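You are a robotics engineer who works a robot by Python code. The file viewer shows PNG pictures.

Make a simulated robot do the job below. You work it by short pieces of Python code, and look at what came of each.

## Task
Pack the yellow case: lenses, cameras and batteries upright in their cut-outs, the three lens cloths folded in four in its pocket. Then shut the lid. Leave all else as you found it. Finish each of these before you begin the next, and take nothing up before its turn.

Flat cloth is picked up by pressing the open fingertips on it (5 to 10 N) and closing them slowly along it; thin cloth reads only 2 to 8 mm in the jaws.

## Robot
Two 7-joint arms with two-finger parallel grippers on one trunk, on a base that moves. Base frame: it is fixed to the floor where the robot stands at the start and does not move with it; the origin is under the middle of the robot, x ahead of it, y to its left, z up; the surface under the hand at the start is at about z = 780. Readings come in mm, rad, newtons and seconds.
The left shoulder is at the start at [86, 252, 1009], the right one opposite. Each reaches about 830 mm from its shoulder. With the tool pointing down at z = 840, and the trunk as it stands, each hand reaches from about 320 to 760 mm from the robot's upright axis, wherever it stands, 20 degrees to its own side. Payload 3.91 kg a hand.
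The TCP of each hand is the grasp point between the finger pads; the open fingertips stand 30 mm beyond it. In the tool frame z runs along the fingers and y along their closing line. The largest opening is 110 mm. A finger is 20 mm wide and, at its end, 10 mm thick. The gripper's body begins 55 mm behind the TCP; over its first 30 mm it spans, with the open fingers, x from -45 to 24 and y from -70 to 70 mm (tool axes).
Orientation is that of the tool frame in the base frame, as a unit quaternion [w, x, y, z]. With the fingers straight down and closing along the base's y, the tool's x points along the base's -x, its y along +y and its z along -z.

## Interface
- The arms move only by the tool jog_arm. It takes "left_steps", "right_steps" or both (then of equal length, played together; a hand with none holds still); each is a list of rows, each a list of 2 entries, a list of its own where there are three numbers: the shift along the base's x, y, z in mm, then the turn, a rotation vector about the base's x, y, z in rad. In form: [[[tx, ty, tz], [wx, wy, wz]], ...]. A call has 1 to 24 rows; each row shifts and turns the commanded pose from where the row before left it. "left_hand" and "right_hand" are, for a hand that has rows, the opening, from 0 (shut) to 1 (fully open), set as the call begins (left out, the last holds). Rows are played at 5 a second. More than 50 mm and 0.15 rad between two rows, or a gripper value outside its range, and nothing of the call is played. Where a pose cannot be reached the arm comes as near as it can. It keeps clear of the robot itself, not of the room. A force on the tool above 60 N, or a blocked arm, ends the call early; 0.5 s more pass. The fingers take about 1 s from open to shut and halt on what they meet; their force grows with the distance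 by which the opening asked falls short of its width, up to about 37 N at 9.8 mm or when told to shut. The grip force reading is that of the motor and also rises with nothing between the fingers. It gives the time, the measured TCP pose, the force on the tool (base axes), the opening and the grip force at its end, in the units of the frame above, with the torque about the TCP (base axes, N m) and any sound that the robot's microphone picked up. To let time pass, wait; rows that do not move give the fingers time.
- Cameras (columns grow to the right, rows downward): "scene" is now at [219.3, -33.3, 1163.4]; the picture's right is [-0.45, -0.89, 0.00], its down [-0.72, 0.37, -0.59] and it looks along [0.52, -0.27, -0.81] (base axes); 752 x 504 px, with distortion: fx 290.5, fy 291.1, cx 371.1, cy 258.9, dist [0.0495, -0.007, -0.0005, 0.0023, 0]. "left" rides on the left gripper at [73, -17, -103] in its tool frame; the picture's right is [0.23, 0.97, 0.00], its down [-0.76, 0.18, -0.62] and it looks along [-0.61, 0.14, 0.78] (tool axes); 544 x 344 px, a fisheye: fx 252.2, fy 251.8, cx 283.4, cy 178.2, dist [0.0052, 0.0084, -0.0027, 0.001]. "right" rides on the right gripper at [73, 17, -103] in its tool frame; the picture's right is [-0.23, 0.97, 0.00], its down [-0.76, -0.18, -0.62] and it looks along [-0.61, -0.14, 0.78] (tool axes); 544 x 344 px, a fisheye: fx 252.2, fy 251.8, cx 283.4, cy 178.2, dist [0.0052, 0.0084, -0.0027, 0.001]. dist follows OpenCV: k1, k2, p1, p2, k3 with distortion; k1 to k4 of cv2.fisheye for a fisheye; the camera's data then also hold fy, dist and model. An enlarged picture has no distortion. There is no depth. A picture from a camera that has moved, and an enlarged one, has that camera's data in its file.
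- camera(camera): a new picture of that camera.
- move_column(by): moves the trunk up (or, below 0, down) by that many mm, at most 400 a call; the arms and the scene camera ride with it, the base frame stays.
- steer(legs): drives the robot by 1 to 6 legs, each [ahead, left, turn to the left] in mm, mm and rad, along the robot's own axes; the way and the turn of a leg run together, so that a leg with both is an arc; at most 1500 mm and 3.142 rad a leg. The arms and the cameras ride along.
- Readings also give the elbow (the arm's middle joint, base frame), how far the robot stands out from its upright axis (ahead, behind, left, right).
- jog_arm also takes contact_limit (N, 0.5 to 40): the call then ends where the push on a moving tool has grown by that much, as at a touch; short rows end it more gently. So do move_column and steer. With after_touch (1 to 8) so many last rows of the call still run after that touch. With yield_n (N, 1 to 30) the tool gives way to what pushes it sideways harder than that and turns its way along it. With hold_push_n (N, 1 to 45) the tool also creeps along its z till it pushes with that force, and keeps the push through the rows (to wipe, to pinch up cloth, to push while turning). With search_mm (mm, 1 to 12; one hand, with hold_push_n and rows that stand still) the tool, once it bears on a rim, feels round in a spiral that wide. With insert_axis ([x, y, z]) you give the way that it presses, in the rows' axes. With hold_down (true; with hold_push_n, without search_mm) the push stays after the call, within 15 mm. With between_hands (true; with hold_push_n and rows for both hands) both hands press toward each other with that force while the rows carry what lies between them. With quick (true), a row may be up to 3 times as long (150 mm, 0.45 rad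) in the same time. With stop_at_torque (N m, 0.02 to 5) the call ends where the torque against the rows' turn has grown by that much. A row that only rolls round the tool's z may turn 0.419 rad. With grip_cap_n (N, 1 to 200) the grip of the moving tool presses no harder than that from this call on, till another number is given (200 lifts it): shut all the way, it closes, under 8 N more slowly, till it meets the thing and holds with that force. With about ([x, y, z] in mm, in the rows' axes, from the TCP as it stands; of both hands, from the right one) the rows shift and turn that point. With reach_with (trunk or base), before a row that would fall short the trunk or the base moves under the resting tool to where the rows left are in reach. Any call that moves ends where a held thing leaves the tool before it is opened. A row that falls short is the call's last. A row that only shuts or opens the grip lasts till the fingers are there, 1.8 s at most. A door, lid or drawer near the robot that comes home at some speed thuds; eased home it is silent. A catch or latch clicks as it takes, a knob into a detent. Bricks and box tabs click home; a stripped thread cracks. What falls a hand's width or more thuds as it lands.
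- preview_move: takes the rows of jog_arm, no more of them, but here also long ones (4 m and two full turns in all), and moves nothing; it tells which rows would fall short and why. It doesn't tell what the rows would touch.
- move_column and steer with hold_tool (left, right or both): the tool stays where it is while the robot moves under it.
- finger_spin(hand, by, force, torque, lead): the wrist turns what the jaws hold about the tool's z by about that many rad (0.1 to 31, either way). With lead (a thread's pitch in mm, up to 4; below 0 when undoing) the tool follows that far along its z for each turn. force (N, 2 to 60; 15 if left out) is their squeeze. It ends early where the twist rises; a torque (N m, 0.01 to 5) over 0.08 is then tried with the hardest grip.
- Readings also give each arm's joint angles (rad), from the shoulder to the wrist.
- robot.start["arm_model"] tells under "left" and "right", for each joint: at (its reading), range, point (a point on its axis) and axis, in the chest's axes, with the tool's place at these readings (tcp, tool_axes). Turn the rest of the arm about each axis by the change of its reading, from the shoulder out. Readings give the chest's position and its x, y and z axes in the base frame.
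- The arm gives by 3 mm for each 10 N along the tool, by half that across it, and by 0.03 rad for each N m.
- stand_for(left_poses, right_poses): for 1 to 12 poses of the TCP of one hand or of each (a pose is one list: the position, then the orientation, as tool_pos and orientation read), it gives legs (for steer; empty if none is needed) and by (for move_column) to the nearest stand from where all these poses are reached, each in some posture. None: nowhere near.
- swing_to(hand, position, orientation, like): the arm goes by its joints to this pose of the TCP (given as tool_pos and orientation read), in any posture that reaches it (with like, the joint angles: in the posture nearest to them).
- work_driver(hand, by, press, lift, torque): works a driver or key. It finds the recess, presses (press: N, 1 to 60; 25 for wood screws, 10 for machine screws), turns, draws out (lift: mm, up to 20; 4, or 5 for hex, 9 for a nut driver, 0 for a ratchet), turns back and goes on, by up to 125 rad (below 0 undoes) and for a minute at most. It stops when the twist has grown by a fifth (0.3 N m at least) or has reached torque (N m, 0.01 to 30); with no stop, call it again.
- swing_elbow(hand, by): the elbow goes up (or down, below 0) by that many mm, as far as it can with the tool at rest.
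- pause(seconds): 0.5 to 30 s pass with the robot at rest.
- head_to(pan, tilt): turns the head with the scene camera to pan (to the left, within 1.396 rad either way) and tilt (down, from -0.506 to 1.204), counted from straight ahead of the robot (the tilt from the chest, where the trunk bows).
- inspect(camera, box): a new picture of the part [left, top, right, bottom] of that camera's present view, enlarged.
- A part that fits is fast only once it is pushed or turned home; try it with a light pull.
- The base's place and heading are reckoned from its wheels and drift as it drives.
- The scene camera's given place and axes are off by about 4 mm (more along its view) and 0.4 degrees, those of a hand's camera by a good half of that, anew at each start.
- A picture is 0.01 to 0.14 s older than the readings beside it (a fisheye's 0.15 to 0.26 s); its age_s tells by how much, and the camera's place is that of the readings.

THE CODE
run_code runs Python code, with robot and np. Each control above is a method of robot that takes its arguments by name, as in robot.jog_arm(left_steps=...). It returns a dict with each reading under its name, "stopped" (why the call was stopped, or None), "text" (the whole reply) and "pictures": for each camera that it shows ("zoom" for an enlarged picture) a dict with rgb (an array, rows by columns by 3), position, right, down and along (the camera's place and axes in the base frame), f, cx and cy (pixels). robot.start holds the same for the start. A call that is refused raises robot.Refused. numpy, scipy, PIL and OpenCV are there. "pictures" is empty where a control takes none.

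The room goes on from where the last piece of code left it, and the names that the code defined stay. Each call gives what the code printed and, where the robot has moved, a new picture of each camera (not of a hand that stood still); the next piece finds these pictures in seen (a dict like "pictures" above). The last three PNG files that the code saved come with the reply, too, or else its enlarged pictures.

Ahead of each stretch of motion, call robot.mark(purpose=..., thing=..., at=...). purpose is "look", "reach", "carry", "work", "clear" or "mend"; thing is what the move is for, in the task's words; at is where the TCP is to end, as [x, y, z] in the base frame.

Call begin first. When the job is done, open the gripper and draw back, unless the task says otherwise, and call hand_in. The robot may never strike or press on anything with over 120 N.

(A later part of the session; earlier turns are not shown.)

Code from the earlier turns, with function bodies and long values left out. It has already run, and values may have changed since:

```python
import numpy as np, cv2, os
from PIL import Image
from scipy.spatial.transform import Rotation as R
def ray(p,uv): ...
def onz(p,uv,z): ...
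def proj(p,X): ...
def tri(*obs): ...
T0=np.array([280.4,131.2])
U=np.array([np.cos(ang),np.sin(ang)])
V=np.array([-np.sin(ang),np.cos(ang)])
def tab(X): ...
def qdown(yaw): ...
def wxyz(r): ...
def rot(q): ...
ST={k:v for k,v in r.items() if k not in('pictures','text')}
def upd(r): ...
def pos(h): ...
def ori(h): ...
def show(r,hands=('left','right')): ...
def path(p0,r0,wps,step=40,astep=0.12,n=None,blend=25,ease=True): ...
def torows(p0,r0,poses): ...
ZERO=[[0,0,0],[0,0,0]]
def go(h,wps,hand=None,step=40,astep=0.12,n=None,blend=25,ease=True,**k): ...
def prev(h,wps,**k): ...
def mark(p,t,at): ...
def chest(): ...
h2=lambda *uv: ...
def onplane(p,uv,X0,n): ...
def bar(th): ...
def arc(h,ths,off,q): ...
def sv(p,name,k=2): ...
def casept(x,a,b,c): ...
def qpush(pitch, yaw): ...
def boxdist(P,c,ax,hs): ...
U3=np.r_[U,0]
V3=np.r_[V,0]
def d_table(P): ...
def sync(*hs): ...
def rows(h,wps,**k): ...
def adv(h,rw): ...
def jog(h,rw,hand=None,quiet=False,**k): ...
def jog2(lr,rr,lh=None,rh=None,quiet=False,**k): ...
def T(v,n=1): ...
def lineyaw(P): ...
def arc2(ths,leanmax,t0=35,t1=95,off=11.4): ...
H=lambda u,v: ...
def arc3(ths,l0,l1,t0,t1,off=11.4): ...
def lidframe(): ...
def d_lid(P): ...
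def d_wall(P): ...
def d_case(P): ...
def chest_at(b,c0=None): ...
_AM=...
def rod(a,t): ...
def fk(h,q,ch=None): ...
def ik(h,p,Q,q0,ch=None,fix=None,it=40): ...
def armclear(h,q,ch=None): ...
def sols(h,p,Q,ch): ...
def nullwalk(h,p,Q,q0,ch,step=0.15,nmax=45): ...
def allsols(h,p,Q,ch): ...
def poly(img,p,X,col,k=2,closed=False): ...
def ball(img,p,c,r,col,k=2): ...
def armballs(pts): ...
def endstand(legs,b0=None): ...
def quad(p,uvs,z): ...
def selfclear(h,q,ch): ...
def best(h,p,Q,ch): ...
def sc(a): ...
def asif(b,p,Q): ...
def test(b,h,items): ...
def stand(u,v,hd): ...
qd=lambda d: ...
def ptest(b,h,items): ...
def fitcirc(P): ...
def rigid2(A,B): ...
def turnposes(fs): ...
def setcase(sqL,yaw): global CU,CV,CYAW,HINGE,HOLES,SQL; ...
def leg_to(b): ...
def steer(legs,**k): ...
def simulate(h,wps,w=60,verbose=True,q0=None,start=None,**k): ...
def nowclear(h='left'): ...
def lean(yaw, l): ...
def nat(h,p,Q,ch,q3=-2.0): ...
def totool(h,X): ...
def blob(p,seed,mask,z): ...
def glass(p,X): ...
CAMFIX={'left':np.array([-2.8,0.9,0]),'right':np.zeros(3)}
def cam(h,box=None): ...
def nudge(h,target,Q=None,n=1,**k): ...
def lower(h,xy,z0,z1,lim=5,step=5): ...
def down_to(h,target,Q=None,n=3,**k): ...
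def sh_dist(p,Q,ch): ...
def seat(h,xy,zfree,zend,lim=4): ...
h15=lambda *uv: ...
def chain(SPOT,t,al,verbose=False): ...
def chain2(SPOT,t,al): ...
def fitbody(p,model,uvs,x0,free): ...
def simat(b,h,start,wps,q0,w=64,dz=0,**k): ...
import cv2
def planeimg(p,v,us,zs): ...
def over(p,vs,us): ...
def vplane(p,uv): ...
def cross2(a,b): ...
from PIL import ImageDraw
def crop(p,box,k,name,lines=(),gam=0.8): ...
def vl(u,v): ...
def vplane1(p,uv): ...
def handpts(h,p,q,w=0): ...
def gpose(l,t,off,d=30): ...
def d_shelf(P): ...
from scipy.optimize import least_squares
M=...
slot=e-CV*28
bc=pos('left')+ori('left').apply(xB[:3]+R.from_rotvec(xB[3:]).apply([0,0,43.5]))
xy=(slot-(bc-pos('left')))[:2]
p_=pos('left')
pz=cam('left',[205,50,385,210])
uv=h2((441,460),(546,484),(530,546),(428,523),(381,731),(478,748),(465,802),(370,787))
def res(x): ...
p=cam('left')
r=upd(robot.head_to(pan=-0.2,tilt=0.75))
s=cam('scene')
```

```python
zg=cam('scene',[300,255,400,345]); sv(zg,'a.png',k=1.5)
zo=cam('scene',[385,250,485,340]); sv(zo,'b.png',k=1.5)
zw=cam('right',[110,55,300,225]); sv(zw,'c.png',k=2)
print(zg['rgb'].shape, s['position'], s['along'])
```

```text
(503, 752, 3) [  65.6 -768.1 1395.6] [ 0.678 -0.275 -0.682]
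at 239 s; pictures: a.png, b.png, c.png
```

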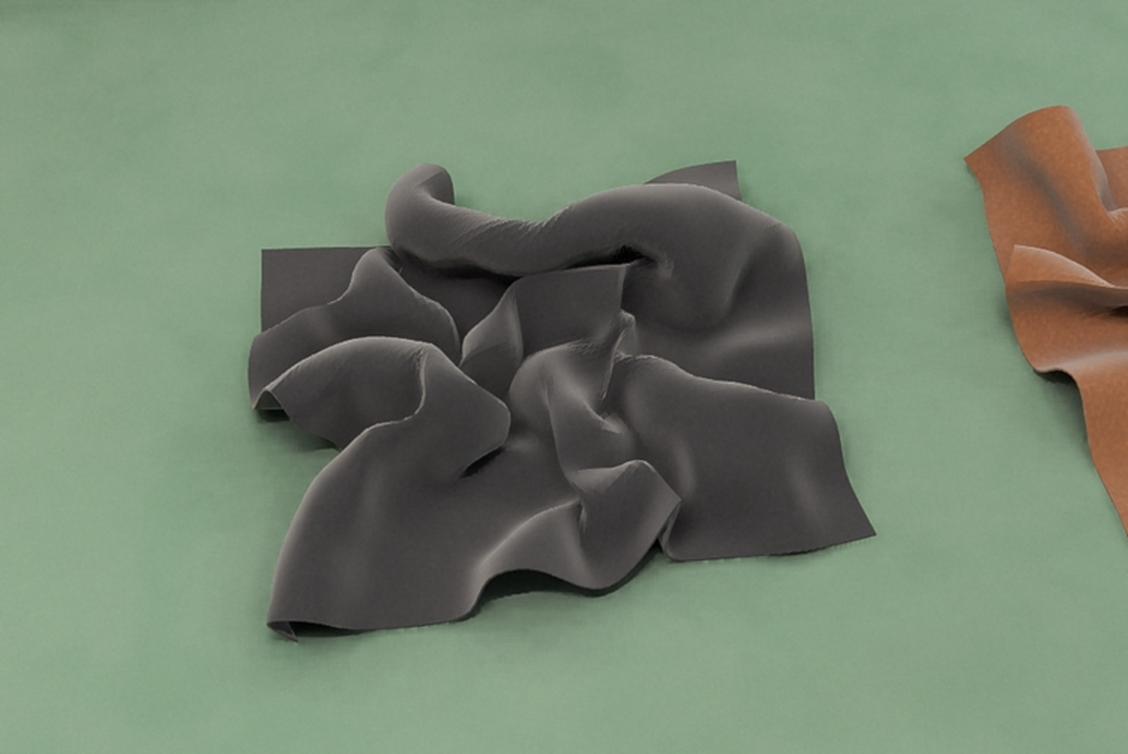

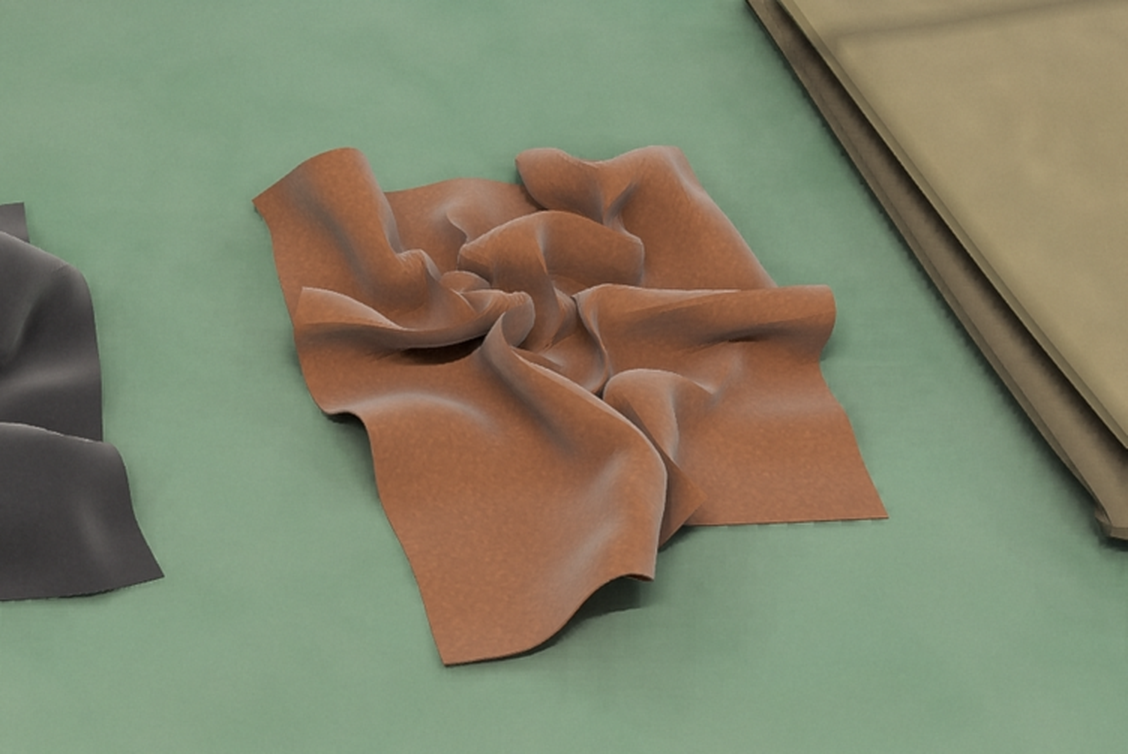

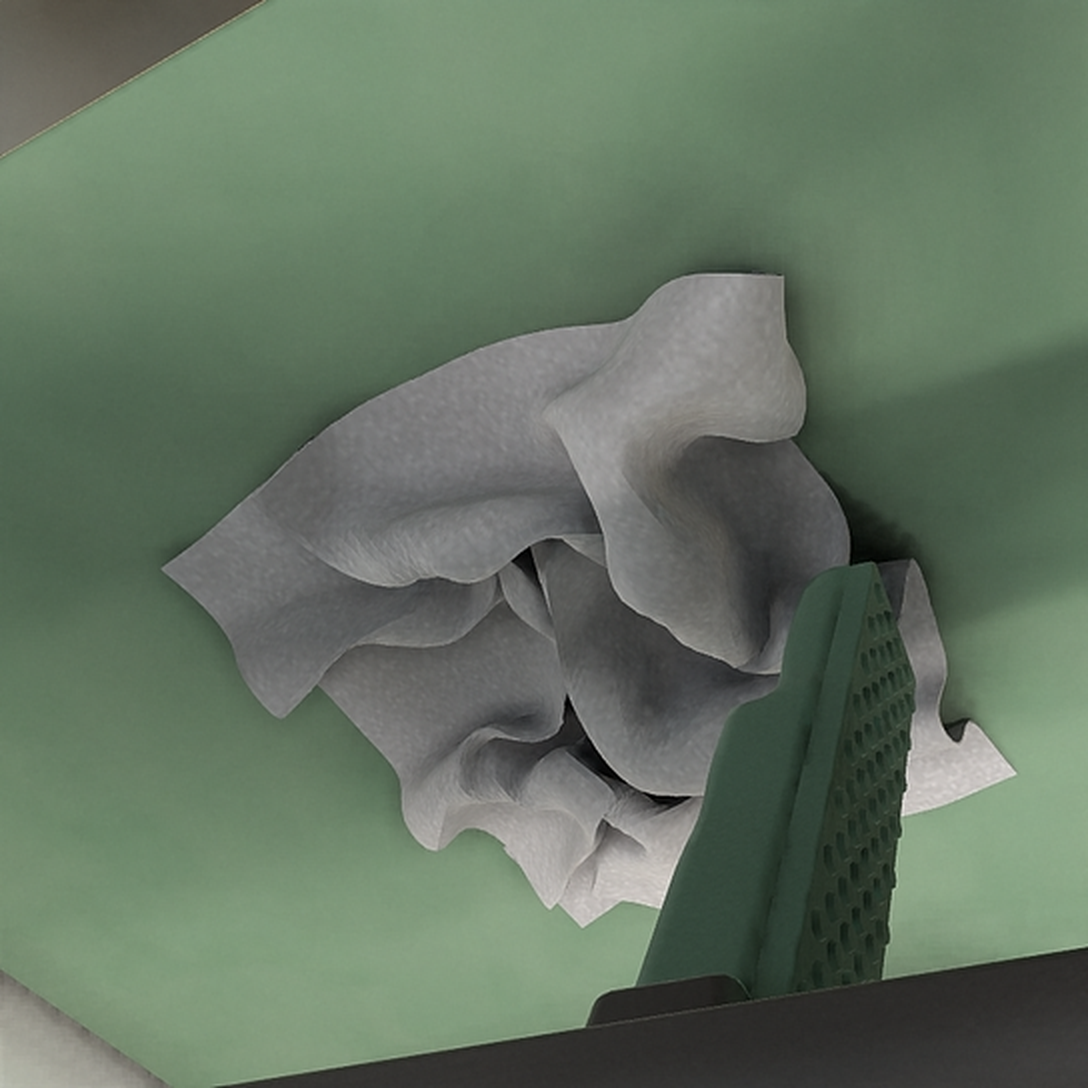

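```python
ZT=781.
def k15(*uv,k=1.5): return (np.array(uv,float)+0.5)/k-0.5
G=onz(zg,k15((285,638),(876,535),(736,161),(262,249)),ZT+1); print('grey',G.round(0),tab(G[:,:2]).round(0),[np.linalg.norm(G[i]-G[(i+1)%4]).round(0) for i in range(4)])
O=onz(zo,k15((444,664),(887,518),(690,150),(252,201)),ZT+1); print('orange',O.round(0),tab(O[:,:2]).round(0),[np.linalg.norm(O[i]-O[(i+1)%4]).round(0) for i in range(4)])
Wh=onz(zw,h2((784,275),(163,569),(582,927),(1016,774)),ZT+2); print('white',Wh.round(0),tab(Wh[:,:2]).round(0),[np.linalg.norm(Wh[i]-Wh[(i+1)%4]).round(0) for i in range(4)])
def TP(u,v,z=ZT): return np.r_[T0+U*u+V*v,z]
def topview(p,u0,u1,v0,v1,k=1,z=ZT,name='a.png',grid=50,pts=(),gam=1.0):
    us=np.arange(u1,u0,-1/k); vs=np.arange(v1,v0,-1/k); VV,UU=np.meshgrid(vs,us)
    P=np.r_[T0,z]+UU.reshape(-1,1)*U3+VV.reshape(-1,1)*V3
    uv=proj(p,P).reshape(len(us),len(vs),2).astype(np.float32)
    a=cv2.remap(p['rgb'],uv[...,0],uv[...,1],cv2.INTER_CUBIC)
    if gam!=1: a=(255*(a/255.)**gam).astype(np.uint8)
    im=Image.fromarray(a); d=ImageDraw.Draw(im)
    if grid:
        for u in range(int(np.ceil(u0/grid))*grid,u1,grid):
            d.text((2,(u1-u)*k-5),str(u),fill='yellow')
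            for v in range(int(np.ceil(v0/grid))*grid,v1,grid):
                x,y=(v1-v)*k,(u1-u)*k; d.line([x-3,y,x+3,y],fill='yellow'); d.line([x,y-3,x,y+3],fill='yellow')
        for v in range(int(np.ceil(v0/grid))*grid,v1,grid): d.text(((v1-v)*k-12,2),str(v),fill='yellow')
    for (u,v) in pts:
        x,y=(v1-v)*k,(u1-u)*k; d.ellipse([x-4,y-4,x+4,y+4],outline='red')
    if name: im.save(name)
    return a
_=topview(s,-50,720,-1700,-250,k=1,grid=100)
```

```text
grey [[ 487. -795.  782.]
 [ 455. -969.  782.]
 [ 616. -989.  782.]
 [ 638. -826.  782.]] [[  369.  -875.]
 [  369. -1052.]
 [  530. -1042.]
 [  523.  -878.]] [np.float64(177.0), np.float64(162.0), np.float64(164.0), np.float64(154.0)]
orange [[  397. -1032.   782.]
 [  392. -1184.   782.]
 [  552. -1218.   782.]
 [  587. -1062.   782.]] [[  323. -1124.]
 [  345. -1274.]
 [  508. -1279.]
 [  515. -1120.]] [np.float64(152.0), np.float64(163.0), np.float64(159.0), np.float64(193.0)]
white [[  138. -1175.   783.]
 [  111. -1352.   783.]
 [  261. -1356.   783.]
 [  280. -1203.   783.]] [[   93. -1311.]
 [   99. -1490.]
 [  247. -1467.]
 [  239. -1313.]] [np.float64(179.0), np.float64(150.0), np.float64(154.0), np.float64(145.0)]
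at 239 s; pictures: a.png
```

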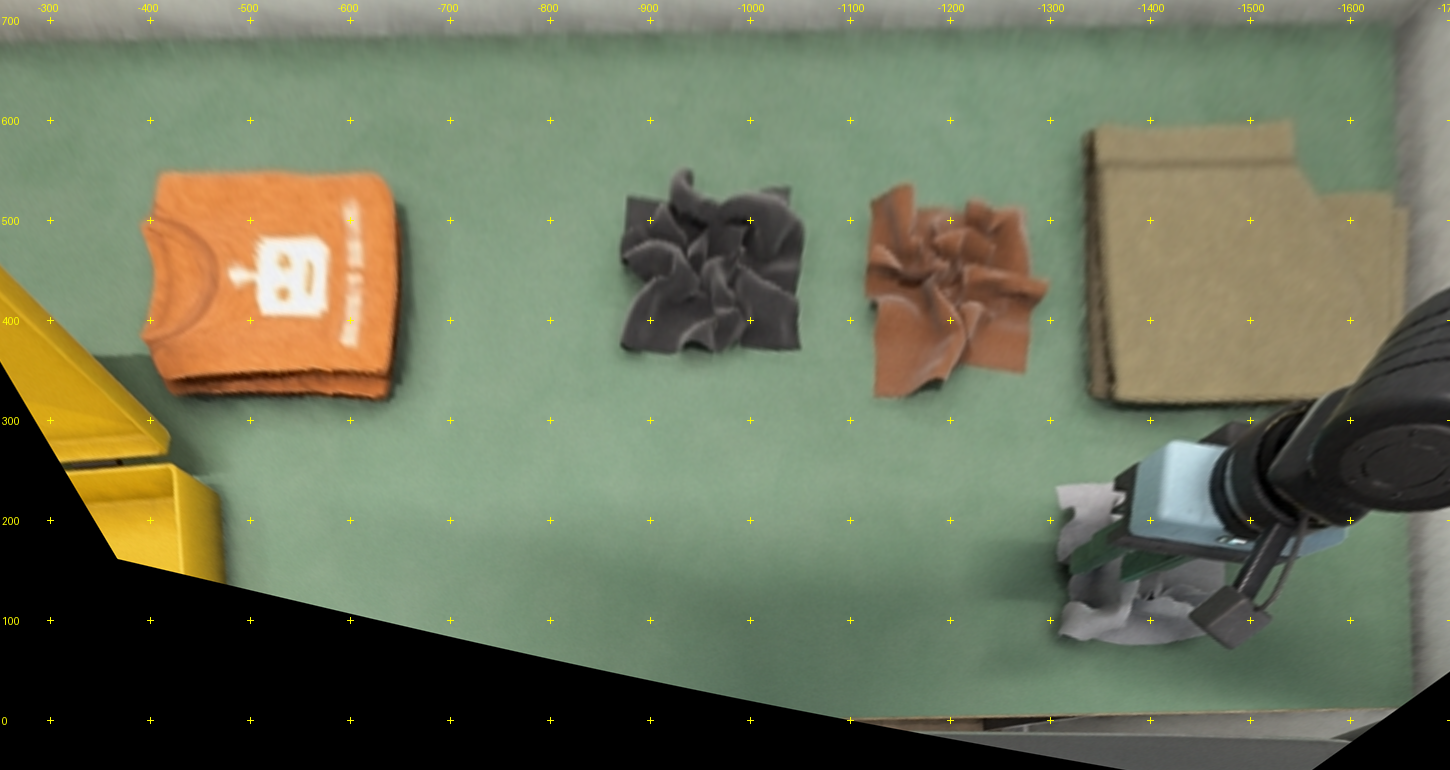

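```python
TY=-10.3
def rows2(wl,wr,step=40,astep=0.13,n=None,blend=25,ease=True):
    k=dict(step=step,astep=astep,blend=blend,ease=ease)
    if n is None: n=max(len(rows('left',wl,**k)),len(rows('right',wr,**k)))
    return rows('left',wl,n=n,**k),rows('right',wr,n=n,**k)
def prev2(wl,wr,**k):
    a,b=rows2(wl,wr,**k)
    if len(a)>24: a,b=rows2(wl,wr,**{**k,'n':24})
    print(len(a),'rows:',robot.preview_move(left_steps=a,right_steps=b)['text'])
def go2(wl,wr,lh=None,rh=None,step=40,astep=0.13,n=None,blend=25,ease=True,**k):
    a,b=rows2(wl,wr,step,astep,n,blend,ease); return jog2(a,b,lh,rh,**k)
QL,QR=qd(TY-90),qd(TY+90)
wl=[([300,-330,975],lean(-98,5)),([340,-540,960],QL),(TP(388,-884,875),QL)]
wr=[(TP(250,-1150,930),qd(35)),(TP(388,-1044,875),QR)]
simulate('left',wl+[(TP(388,-884,811),QL)],w=36); simulate('right',wr+[(TP(388,-1044,811),QR)],w=36)
prev2(wl+[(TP(388,-884,811),QL)],wr+[(TP(388,-1044,811),QR)])
```

```text
ok True arm-lid 147 arm-shelf 379 hand-lid 101 hand-shelf 241 end elbow [ 298. -605. 1109.] end clear [230. 688.] [ 1.59 -0.11 -1.82  0.55  1.59 -1.21 -0.87]
ok False arm-lid 603 arm-shelf 1089 hand-lid 531 hand-shelf 241 end elbow [  165. -1196.  1231.] end clear [ 717. 1197.] [-1.13  2.55  0.96  1.18  1.8  -0.95 -0.72]
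21 rows: right hand would fall short: row 14, 15, 16, 17, 18, 19, 20, 21 (row 14: joint 1, 2 at its end (1 is at the shoulder); short by 10.0 mm and 0.035 rad; another posture of the arm reaches the last pose; with reach_with the robot looks for a place from which the rows are in reach)
at 239 s; pictures: scene
```

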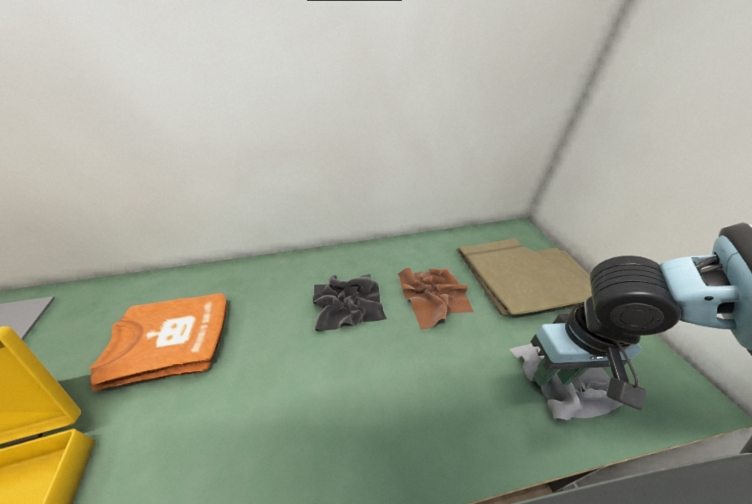

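```python
for h in('left','right'): print(h,_AM[h]['rg'].round(2).tolist(),_AM[h]['at'].round(2))
ch=chest()
for h in('left','right'):
    q=np.array(ST[h+'_joint angles']); print(h,'shoulder',tab(fk(h,q)[2][1][None,:2]).round(0),fk(h,q)[2][1][2].round(0))
    L=nullwalk(h,pos(h),ori(h),q,ch,step=0.25)
    for x in sorted(L,key=lambda x:x[2]):
        e=fk(h,x,ch)[2][3]; print('   ',x.round(2),'elbow uv',tab(e[None,:2])[0].round(0),e[2].round(0))
```

```text
left [[-1.15, 2.97], [-0.4, 2.57], [-2.57, 2.57], [0.03, 2.51], [-2.86, 2.86], [-2.01, 2.01], [-3.0, 3.0]] [ 2.62  0.08 -1.44  1.53  2.01 -1.74  1.52]
right [[-1.15, 2.97], [-0.4, 2.57], [-2.57, 2.57], [0.03, 2.51], [-2.86, 2.86], [-2.01, 2.01], [-3.0, 3.0]] [ 1.11  2.1   0.04  2.15  2.29 -1.74  0.53]
left shoulder [[-162. -654.]] 1211.0
    [ 2.78  2.06 -2.31  1.96  1.05 -1.8  -1.52] elbow uv [-230. -350.] 1092.0
    [ 2.6   1.99 -2.23  1.96  1.12 -1.71 -1.47] elbow uv [-235. -340.] 1122.0
    [ 2.41  1.94 -2.12  1.96  1.18 -1.62 -1.43] elbow uv [-237. -334.] 1148.0
    [ 2.22  1.91 -2.    1.96  1.23 -1.54 -1.4 ] elbow uv [-236. -331.] 1172.0
    [ 2.02  1.88 -1.87  1.96  1.27 -1.48 -1.38] elbow uv [-234. -328.] 1192.0
    [ 1.83  1.87 -1.73  1.96  1.31 -1.42 -1.36] elbow uv [-231. -327.] 1210.0
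    [ 1.64  1.87 -1.58  1.96  1.34 -1.36 -1.35] elbow uv [-227. -327.] 1227.0
    [ 1.45  1.87 -1.44  1.96  1.38 -1.3  -1.33] elbow uv [-222. -327.] 1244.0
    [ 1.25  1.88 -1.3   1.96  1.41 -1.23 -1.32] elbow uv [-215. -328.] 1261.0
    [ 1.06  1.9  -1.17  1.96  1.45 -1.17 -1.31] elbow uv [-208. -330.] 1280.0
    [ 0.87  1.94 -1.04  1.96  1.49 -1.09 -1.3 ] elbow uv [-197. -334.] 1300.0
    [ 0.68  1.98 -0.93  1.96  1.55 -1.   -1.3 ] elbow uv [-183. -339.] 1322.0
    [ 0.49  2.05 -0.84  1.96  1.61 -0.89 -1.3 ] elbow uv [-165. -348.] 1345.0
    [ 0.32  2.13 -0.78  1.96  1.7  -0.76 -1.31] elbow uv [-141. -360.] 1369.0
    [-0.22  2.51 -0.78  1.96  2.63 -0.27 -1.95] elbow uv [ -12. -442.] 1422.0
    [-0.18  2.48 -0.77  1.96  2.44 -0.3  -1.8 ] elbow uv [ -25. -433.] 1421.0
    [-0.12  2.43 -0.76  1.96  2.26 -0.35 -1.65] elbow uv [ -40. -423.] 1419.0
    [ 0.17  2.22 -0.75  1.96  1.8  -0.63 -1.35] elbow uv [-114. -376.] 1390.0
    [-0.05  2.38 -0.75  1.96  2.09 -0.42 -1.52] elbow uv [ -61. -409.] 1415.0
    [ 0.05  2.3  -0.74  1.96  1.93 -0.51 -1.42] elbow uv [ -86. -393.] 1405.0
right shoulder [[ -165. -1158.]] 1211.0
    [-0.35  2.5  -0.09  2.29  1.66 -0.42  1.1 ] elbow uv [   21. -1361.] 1401.0
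    [-0.34  2.35 -0.01  2.29  1.58 -0.59  1.12] elbow uv [   -1. -1397.] 1377.0
    [-0.35  2.19  0.08  2.29  1.53 -0.75  1.11] elbow uv [  -22. -1428.] 1347.0
    [-0.39  2.05  0.19  2.29  1.48 -0.9   1.1 ] elbow uv [  -42. -1452.] 1313.0
    [-0.46  1.93  0.32  2.29  1.44 -1.04  1.08] elbow uv [  -58. -1467.] 1281.0
    [-0.58  1.84  0.49  2.29  1.41 -1.13  1.07] elbow uv [  -69. -1475.] 1255.0
    [-0.73  1.79  0.66  2.29  1.39 -1.2   1.05] elbow uv [  -77. -1479.] 1236.0
    [-0.89  1.75  0.84  2.29  1.38 -1.25  1.04] elbow uv [  -82. -1482.] 1223.0
    [-1.05  1.73  1.03  2.29  1.37 -1.29  1.04] elbow uv [  -86. -1483.] 1212.0
at 239 s; pictures: none, as the robot has not moved
```

```python
c0=(np.zeros(3),np.eye(3))
for h in('left','right'):
    t,Tm,pts,axs=fk(h,np.zeros(7),c0); print(h,t.round(0)); print(np.c_[pts.round(0),axs.round(2)])
rng=np.random.default_rng(0)
def solutions(h,p,Q,n=60):
    rg=_AM[h]['rg']; out=[]
    for _ in range(n):
        q,ok=ik(h,p,Q,rg[:,0]+rng.random(7)*(rg[:,1]-rg[:,0]),it=80)
        if ok: out.append(q)
    return sorted(out,key=lambda q:q[0])
for x in solutions('right',TP(388,-1044,875),QR):
    e=fk('right',x)[2][3]; print('   ',x.round(2),'elbow uv',tab(e[None,:2])[0].round(0),e[2].round(0))
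```

```text
left [  20.  252. -830.]
[[  20.  182.    0.    0.   -1.    0.]
 [  20.  252.    0.    1.    0.    0.]
 [  20.  252. -100.   -0.    0.    1.]
 [  50.  252. -333.   -0.   -1.    0.]
 [  20.  252. -431.   -0.    0.    1.]
 [  20.  252. -640.   -0.   -1.    0.]
 [  20.  252. -695.   -0.    0.    1.]]
right [  20. -252. -830.]
[[  20. -182.    0.    0.   -1.    0.]
 [  20. -252.    0.   -1.    0.   -0.]
 [  20. -252. -100.    0.    0.   -1.]
 [  50. -252. -333.    0.   -1.   -0.]
 [  20. -252. -431.   -0.    0.   -1.]
 [  20. -252. -640.   -0.   -1.   -0.]
 [  20. -252. -695.   -0.    0.   -1.]]
    [ 1.11 -0.29  0.11  1.06  2.84  1.84  1.62] elbow uv [   85. -1066.] 1009.0
    [ 1.13 -0.38  0.28  1.06  2.66  1.81  1.52] elbow uv [   83. -1043.] 1019.0
    [ 1.13 -0.38  0.28  1.06  2.66  1.81  1.52] elbow uv [   83. -1043.] 1019.0
    [ 1.15 -0.01 -0.4   1.06 -2.84  1.84  1.93] elbow uv [  101. -1143.] 1009.0
    [ 1.15 -0.01 -0.4   1.06 -2.84  1.84  1.93] elbow uv [  101. -1143.] 1009.0
    [ 1.15 -0.01 -0.4   1.06 -2.84  1.84  1.93] elbow uv [  101. -1143.] 1009.0
    [ 1.16  0.01 -0.44  1.06  0.34 -1.84 -1.18] elbow uv [  103. -1149.] 1011.0
    [ 1.16  0.01 -0.45  1.06  0.35 -1.84 -1.18] elbow uv [  103. -1150.] 1012.0
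    [ 1.22  0.11 -0.67  1.06 -2.55  1.78  2.08] elbow uv [  113. -1178.] 1026.0
    [ 1.23  0.11 -0.68  1.06 -2.55  1.78  2.08] elbow uv [  113. -1179.] 1027.0
    [ 1.37  0.24 -1.05  1.06 -2.19  1.63  2.23] elbow uv [  130. -1213.] 1064.0
    [ 1.46  0.28 -1.25  1.06 -2.02  1.54  2.29] elbow uv [  138. -1224.] 1087.0
    [ 1.89  0.23 -2.13  1.06  1.88 -1.1  -0.83] elbow uv [  165. -1211.] 1198.0
    [ 2.04  0.09 -2.51  1.06  2.29 -0.91 -0.95] elbow uv [  168. -1174.] 1238.0
    [ 2.04  0.08 -2.55  1.06 -0.81  0.9   2.18] elbow uv [  168. -1170.] 1240.0
    [ 2.05  0.08 -2.55  1.06  2.33 -0.9  -0.97] elbow uv [  168. -1170.] 1241.0
at 239 s; pictures: none, as the robot has not moved
```

```python
q0=np.array(ST['right_joint angles'])
for tgt in (TP(388,-1044,885),TP(340,-1060,930)):
  for seed in ([1.6,0.3,-1.55,1.06,1.5,-1.35,-0.85],[1.4,0.3,-1.1,1.06,1.1,-1.55,-0.9]):
    q1,ok=ik('right',tgt,QR,seed); print(ok,q1.round(2))
    for f in np.linspace(0,1,7):
        t,Tm,pts,_=fk('right',q0+(q1-q0)*f); Hp=handpts('right',t,R.from_matrix(Tm),36)
        print('   ',tab(t[None,:2])[0].round(0),t[2].round(0),'low',Hp[:,2].min().round(0),'elbow',tab(pts[3][None,:2])[0].round(0),pts[3][2].round(0))
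```

```text
True [ 1.65  0.31 -1.6   1.07  1.42 -1.38 -0.8 ]
    [  120. -1271.] 932.0 low 902.0 elbow [  -58. -1467.] 1281.0
    [  136. -1356.] 911.0 low 879.0 elbow [ -127. -1490.] 1226.0
    [  147. -1367.] 853.0 low 818.0 elbow [ -143. -1484.] 1140.0
    [  187. -1303.] 797.0 low 759.0 elbow [  -98. -1450.] 1063.0
    [  249. -1199.] 779.0 low 740.0 elbow [  -11. -1393.] 1030.0
    [  316. -1103.] 808.0 low 771.0 elbow [   85. -1318.] 1057.0
    [  388. -1044.] 885.0 low 855.0 elbow [  152. -1233.] 1137.0
True [ 1.43  0.27 -1.15  1.07  1.05 -1.6  -0.87]
    [  120. -1271.] 932.0 low 902.0 elbow [  -58. -1467.] 1281.0
    [  148. -1366.] 920.0 low 890.0 elbow [ -127. -1490.] 1224.0
    [  160. -1397.] 871.0 low 838.0 elbow [ -147. -1484.] 1138.0
    [  197. -1355.] 812.0 low 777.0 elbow [ -111. -1449.] 1056.0
    [  260. -1258.] 785.0 low 749.0 elbow [  -32. -1390.] 1011.0
    [  329. -1144.] 810.0 low 775.0 elbow [   61. -1312.] 1019.0
    [  388. -1044.] 885.0 low 855.0 elbow [  136. -1222.] 1080.0
True [ 1.72  0.49 -1.59  1.43  1.44 -1.45 -0.62]
    [  120. -1271.] 932.0 low 902.0 elbow [  -58. -1467.] 1281.0
    [  130. -1340.] 921.0 low 890.0 elbow [ -123. -1489.] 1235.0
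    [  142. -1343.] 883.0 low 848.0 elbow [ -141. -1487.] 1160.0
    [  179. -1286.] 847.0 low 809.0 elbow [ -102. -1463.] 1091.0
    [  232. -1196.] 841.0 low 802.0 elbow [  -22. -1420.] 1060.0
    [  286. -1112.] 870.0 low 834.0 elbow [   69. -1360.] 1084.0
    [  340. -1060.] 930.0 low 900.0 elbow [  138. -1290.] 1160.0
True [ 1.41  0.43 -1.11  1.43  1.11 -1.74 -0.71]
    [  120. -1271.] 932.0 low 902.0 elbow [  -58. -1467.] 1281.0
    [  137. -1348.] 927.0 low 896.0 elbow [ -123. -1489.] 1232.0
    [  148. -1370.] 894.0 low 861.0 elbow [ -145. -1487.] 1156.0
    [  180. -1332.] 854.0 low 820.0 elbow [ -117. -1461.] 1080.0
    [  234. -1251.] 840.0 low 804.0 elbow [  -47. -1415.] 1032.0
    [  292. -1152.] 866.0 low 832.0 elbow [   42. -1350.] 1032.0
    [  340. -1060.] 930.0 low 900.0 elbow [  120. -1273.] 1081.0
at 239 s; pictures: none, as the robot has not moved
```

```python
for tgt in (TP(250,-1090,960),TP(300,-1070,990),TP(230,-1120,980)):
    q1,ok=ik('right',tgt,QR,[1.75,0.6,-1.6,1.6,1.44,-1.5,-0.6]); print(ok,q1.round(2))
    for f in np.linspace(0,1,7):
        t,Tm,pts,_=fk('right',q0+(q1-q0)*f); Hp=handpts('right',t,R.from_matrix(Tm),36)
        print('   ',tab(t[None,:2])[0].round(0),t[2].round(0),'low',Hp[:,2].min().round(0),'elbow',tab(pts[3][None,:2])[0].round(0),pts[3][2].round(0))
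```

```text
True [ 1.75  0.73 -1.59  1.89  1.44 -1.5  -0.41]
    [  120. -1271.] 932.0 low 902.0 elbow [  -58. -1467.] 1281.0
    [  119. -1321.] 931.0 low 900.0 elbow [ -118. -1487.] 1247.0
    [  124. -1315.] 911.0 low 877.0 elbow [ -139. -1490.] 1187.0
    [  148. -1265.] 894.0 low 857.0 elbow [ -112. -1477.] 1127.0
    [  183. -1193.] 897.0 low 859.0 elbow [  -47. -1449.] 1097.0
    [  217. -1127.] 921.0 low 885.0 elbow [   33. -1408.] 1112.0
    [  250. -1090.] 960.0 low 930.0 elbow [  100. -1359.] 1175.0
True [ 1.8   0.6  -1.55  1.67  1.5  -1.55 -0.51]
    [  120. -1271.] 932.0 low 902.0 elbow [  -58. -1467.] 1281.0
    [  127. -1329.] 931.0 low 900.0 elbow [ -121. -1488.] 1242.0
    [  138. -1327.] 908.0 low 873.0 elbow [ -139. -1489.] 1174.0
    [  173. -1272.] 889.0 low 851.0 elbow [ -103. -1471.] 1111.0
    [  219. -1191.] 897.0 low 858.0 elbow [  -27. -1435.] 1084.0
    [  261. -1116.] 933.0 low 897.0 elbow [   60. -1384.] 1111.0
    [  300. -1070.] 990.0 low 960.0 elbow [  124. -1324.] 1188.0
True [ 1.78  0.84 -1.57  1.99  1.48 -1.53 -0.42]
    [  120. -1271.] 932.0 low 902.0 elbow [  -58. -1467.] 1281.0
    [  118. -1317.] 937.0 low 906.0 elbow [ -116. -1486.] 1253.0
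    [  121. -1314.] 924.0 low 890.0 elbow [ -138. -1491.] 1200.0
    [  141. -1270.] 912.0 low 876.0 elbow [ -117. -1482.] 1145.0
    [  171. -1208.] 918.0 low 881.0 elbow [  -60. -1461.] 1116.0
    [  201. -1151.] 942.0 low 907.0 elbow [   14. -1428.] 1129.0
    [  230. -1120.] 980.0 low 950.0 elbow [   77. -1388.] 1186.0
at 239 s; pictures: none, as the robot has not moved
```

```python
tgt=TP(250,-1090,970); q1,ok=ik('right',tgt,QR,[1.75,0.73,-1.59,1.89,1.44,-1.5,-0.41])
mark('reach','grey lens cloth',TP(388,-1044,811))
r=upd(robot.swing_to(hand='right',position=list(map(float,tgt)),orientation=wxyz(QR),like=list(map(float,q1)))); sync(); show(r,('right',))
wl=[([300,-330,975],lean(-98,5)),([340,-540,960],QL),(TP(385,-884,880),QL)]
wr=[(TP(385,-1044,880),QR)]
prev2(wl+[(TP(388,-884,811),QL)],wr+[(TP(388,-1044,811),QR)])
```

```text
t 244.5 stopped: None
right [ 331.2 -986.4  970. ] z [ 0.004  0.001 -1.   ] yaw 79.7 F [0.0, -0.1, 0.1] T [0.01, -0.01, 0.01] w 29.8 g 0.2 q [1.723, 0.731, -1.534, 1.894, 1.438, -1.541, -0.415] elb [134.1, -1224.0, 1172.1]
21 rows: every row is in reach
at 244 s; pictures: scene, right
```

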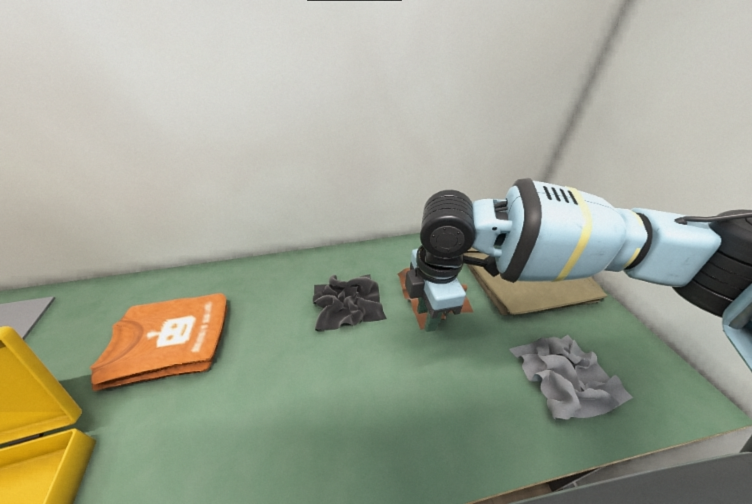

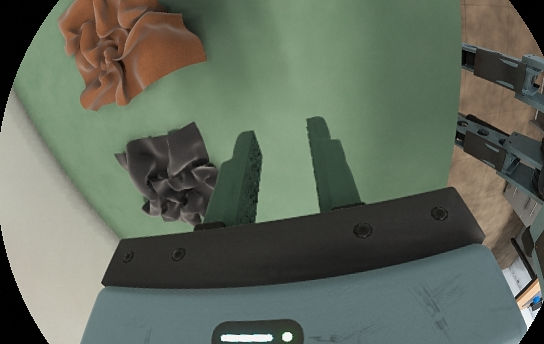

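```python
rg1=cam('right',[100,105,235,235]); ro1=cam('right',[50,0,220,125]); zw1=cam('scene',[495,320,650,435])
sv(zw1,'c.png',k=1.5)
r=go2(wl,wr,lh=36/110,rh=36/110,step=45)
pl=cam('left',[170,30,400,230]); pr=cam('right',[165,30,395,230]); sv(pl,'a.png'); sv(pr,'b.png')
```

```text
t 248.3 stopped: None
left [ 500.3 -807.8  879.8] z [ 0.003 -0.003 -1.   ] yaw -100.4 F [-0.6, 0.4, 1.0] T [-0.06, -0.07, 0.01] w 35.8 g 0.0 q [1.71, 0.01, -1.77, 0.836, 1.576, -1.306, -0.724] elb [321.1, -568.9, 1149.2]
right [ 471.9 -964.9  880.2] z [-0.005 -0.004 -1.   ] yaw 79.8 F [-0.4, -0.1, 0.3] T [0.02, -0.06, 0.0] w 35.8 g 0.0 q [1.618, 0.314, -1.55, 1.082, 1.375, -1.407, -0.796] elb [207.0, -1110.2, 1127.9]
  > left joints allow a turn about the tool's z of: [2.269, -3.665]
  > right joints allow a turn about the tool's z of: [3.84, -2.094]
at 248 s; pictures: scene, right, left, c.png, a.png, b.png
```

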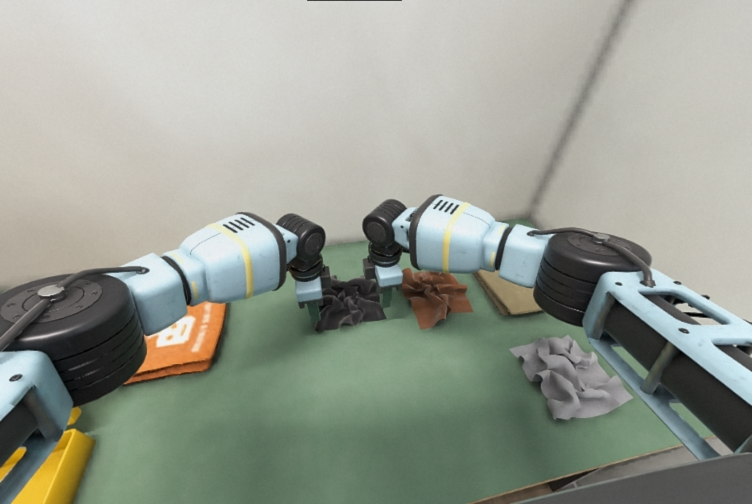

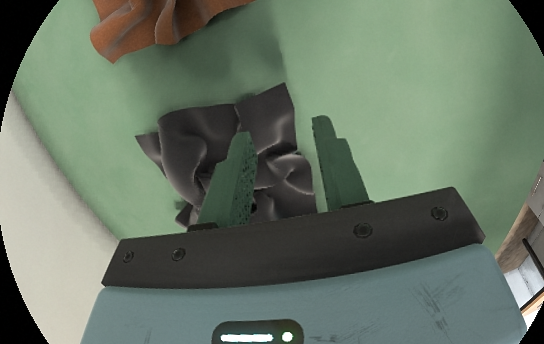

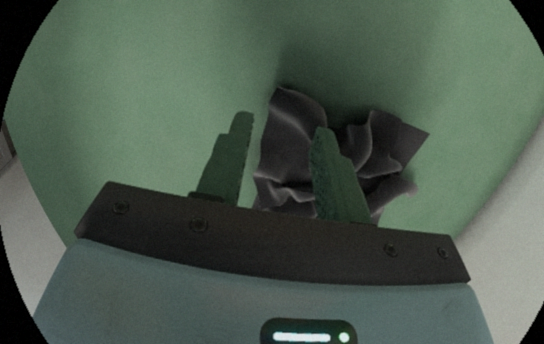

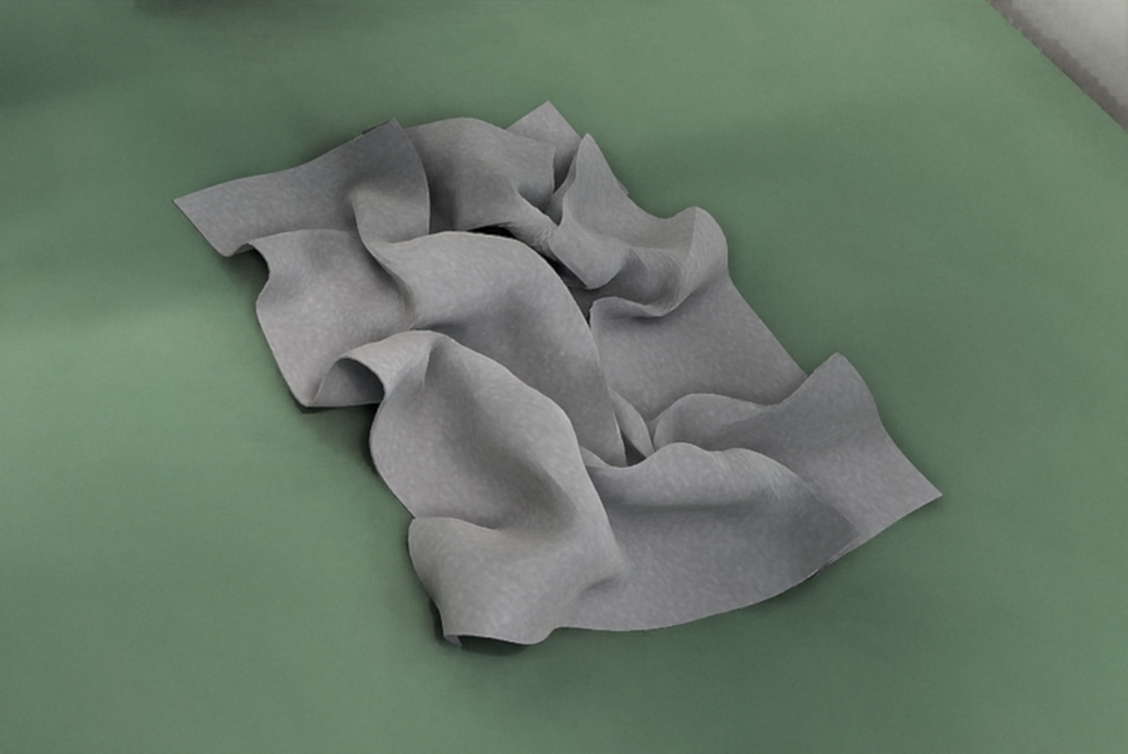

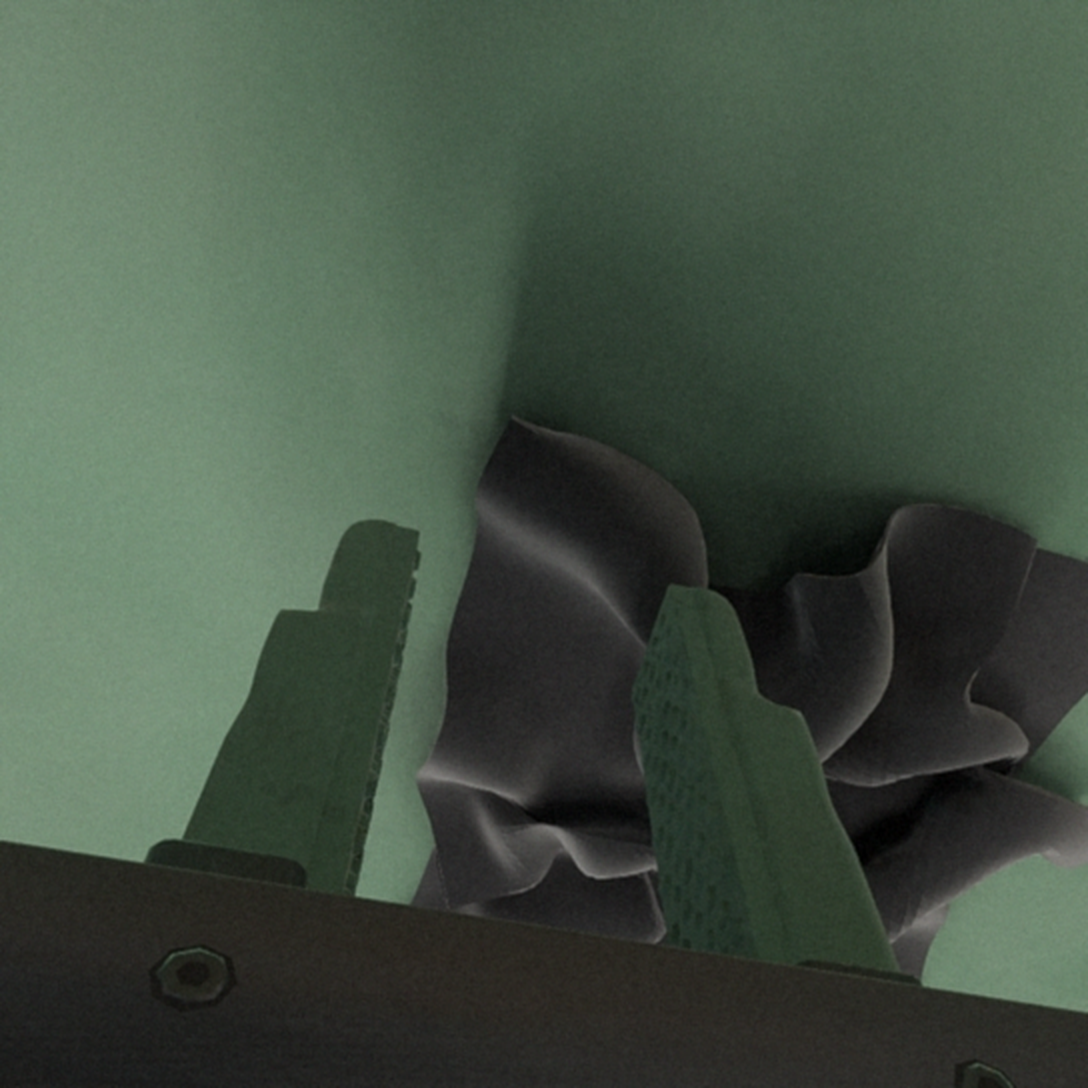

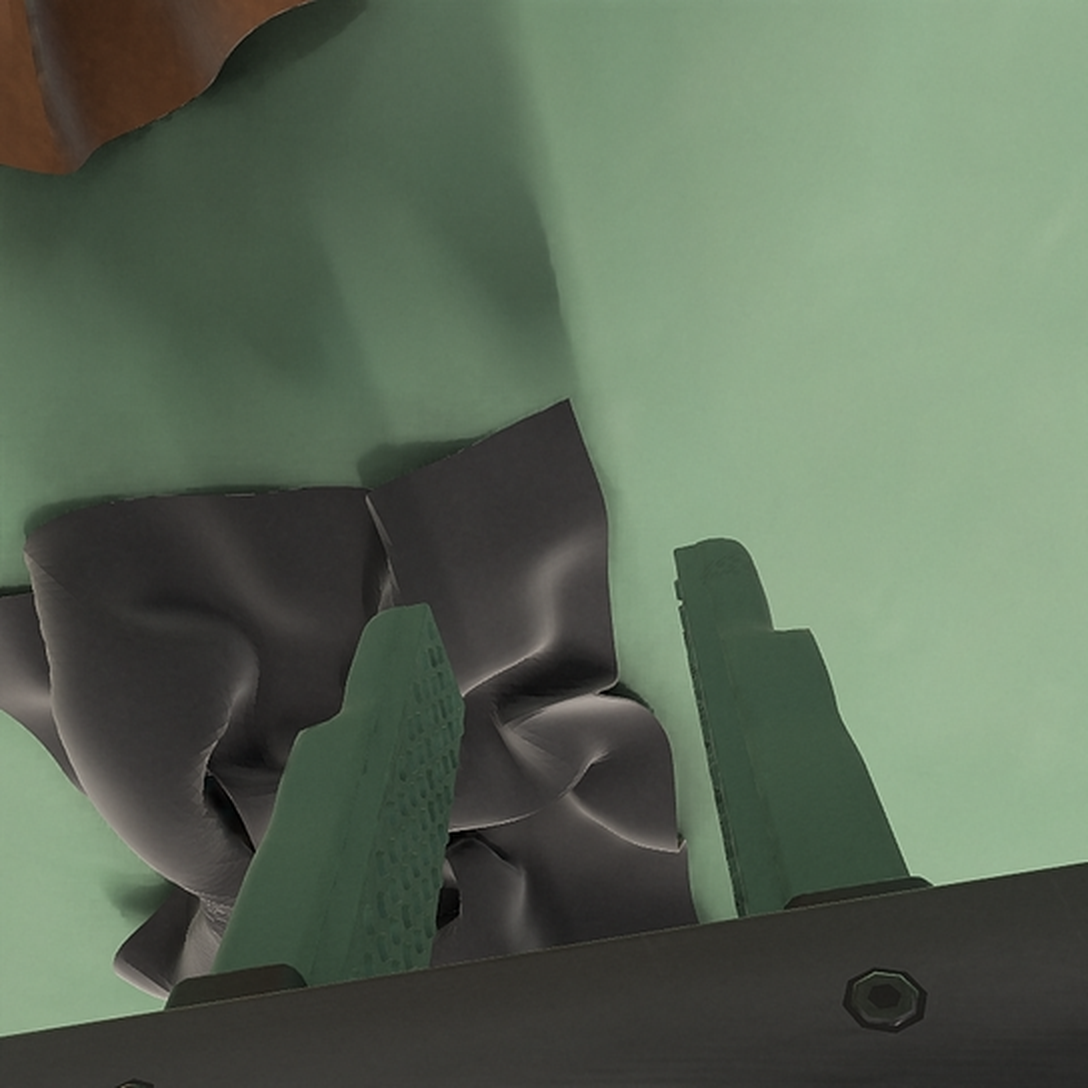

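```python
def intool(p,uvs,z=30):
    tp,tq=p['tool']; c=tq.inv().apply(p['position']-tp); d=tq.inv().apply(ray(p,uvs)); return c+d*((z-c[2])/d[:,2])[:,None]
print(CAMFIX)
a=intool(pl,h2((418,529),(667,586),(632,690))); b=intool(pr,h2((673,549),(428,604),(464,700)))
print(a.round(1)); print(b.round(1))
print('L corner',tab(onz(pl,h2((513,416)),790)[:,:2]),'R corner',tab(onz(pr,h2((569,399)),783)[:,:2]))
print(tri((pr,h2((569,399))),(zg,k15((876,535)))), tri((pl,h2((513,416))),(zg,k15((268,622)))))
A=topview(pl,330,490,-960,-840,k=4,z=785,name='a.png',grid=20,gam=0.7); B=topview(pr,330,490,-1100,-980,k=4,z=783,name='b.png',grid=20,gam=0.7)
Image.fromarray(np.hstack([np.array(Image.open('a.png')),np.array(Image.open('b.png'))])).save('a.png')
sv(rg1,'b.png')
```

```text
{'left': array([-2.8,  0.9,  0. ]), 'right': array([0., 0., 0.])}
[[  9.6 -20.1  30. ]
 [  9.1  17.7  30. ]
 [ -9.9  17.9  30. ]]
[[  9.9  19.2  30. ]
 [  9.5 -18.6  30. ]
 [ -8.5 -18.3  30. ]]
L corner [[ 377.428 -875.294]] R corner [[  379.189 -1058.965]]
(array([ 465.6, -974.2,  766.2]), [0.5, 0.5]) (array([ 493.9, -795.4,  785. ]), [3.7, 3.7])
at 248 s; pictures: a.png, b.png
```

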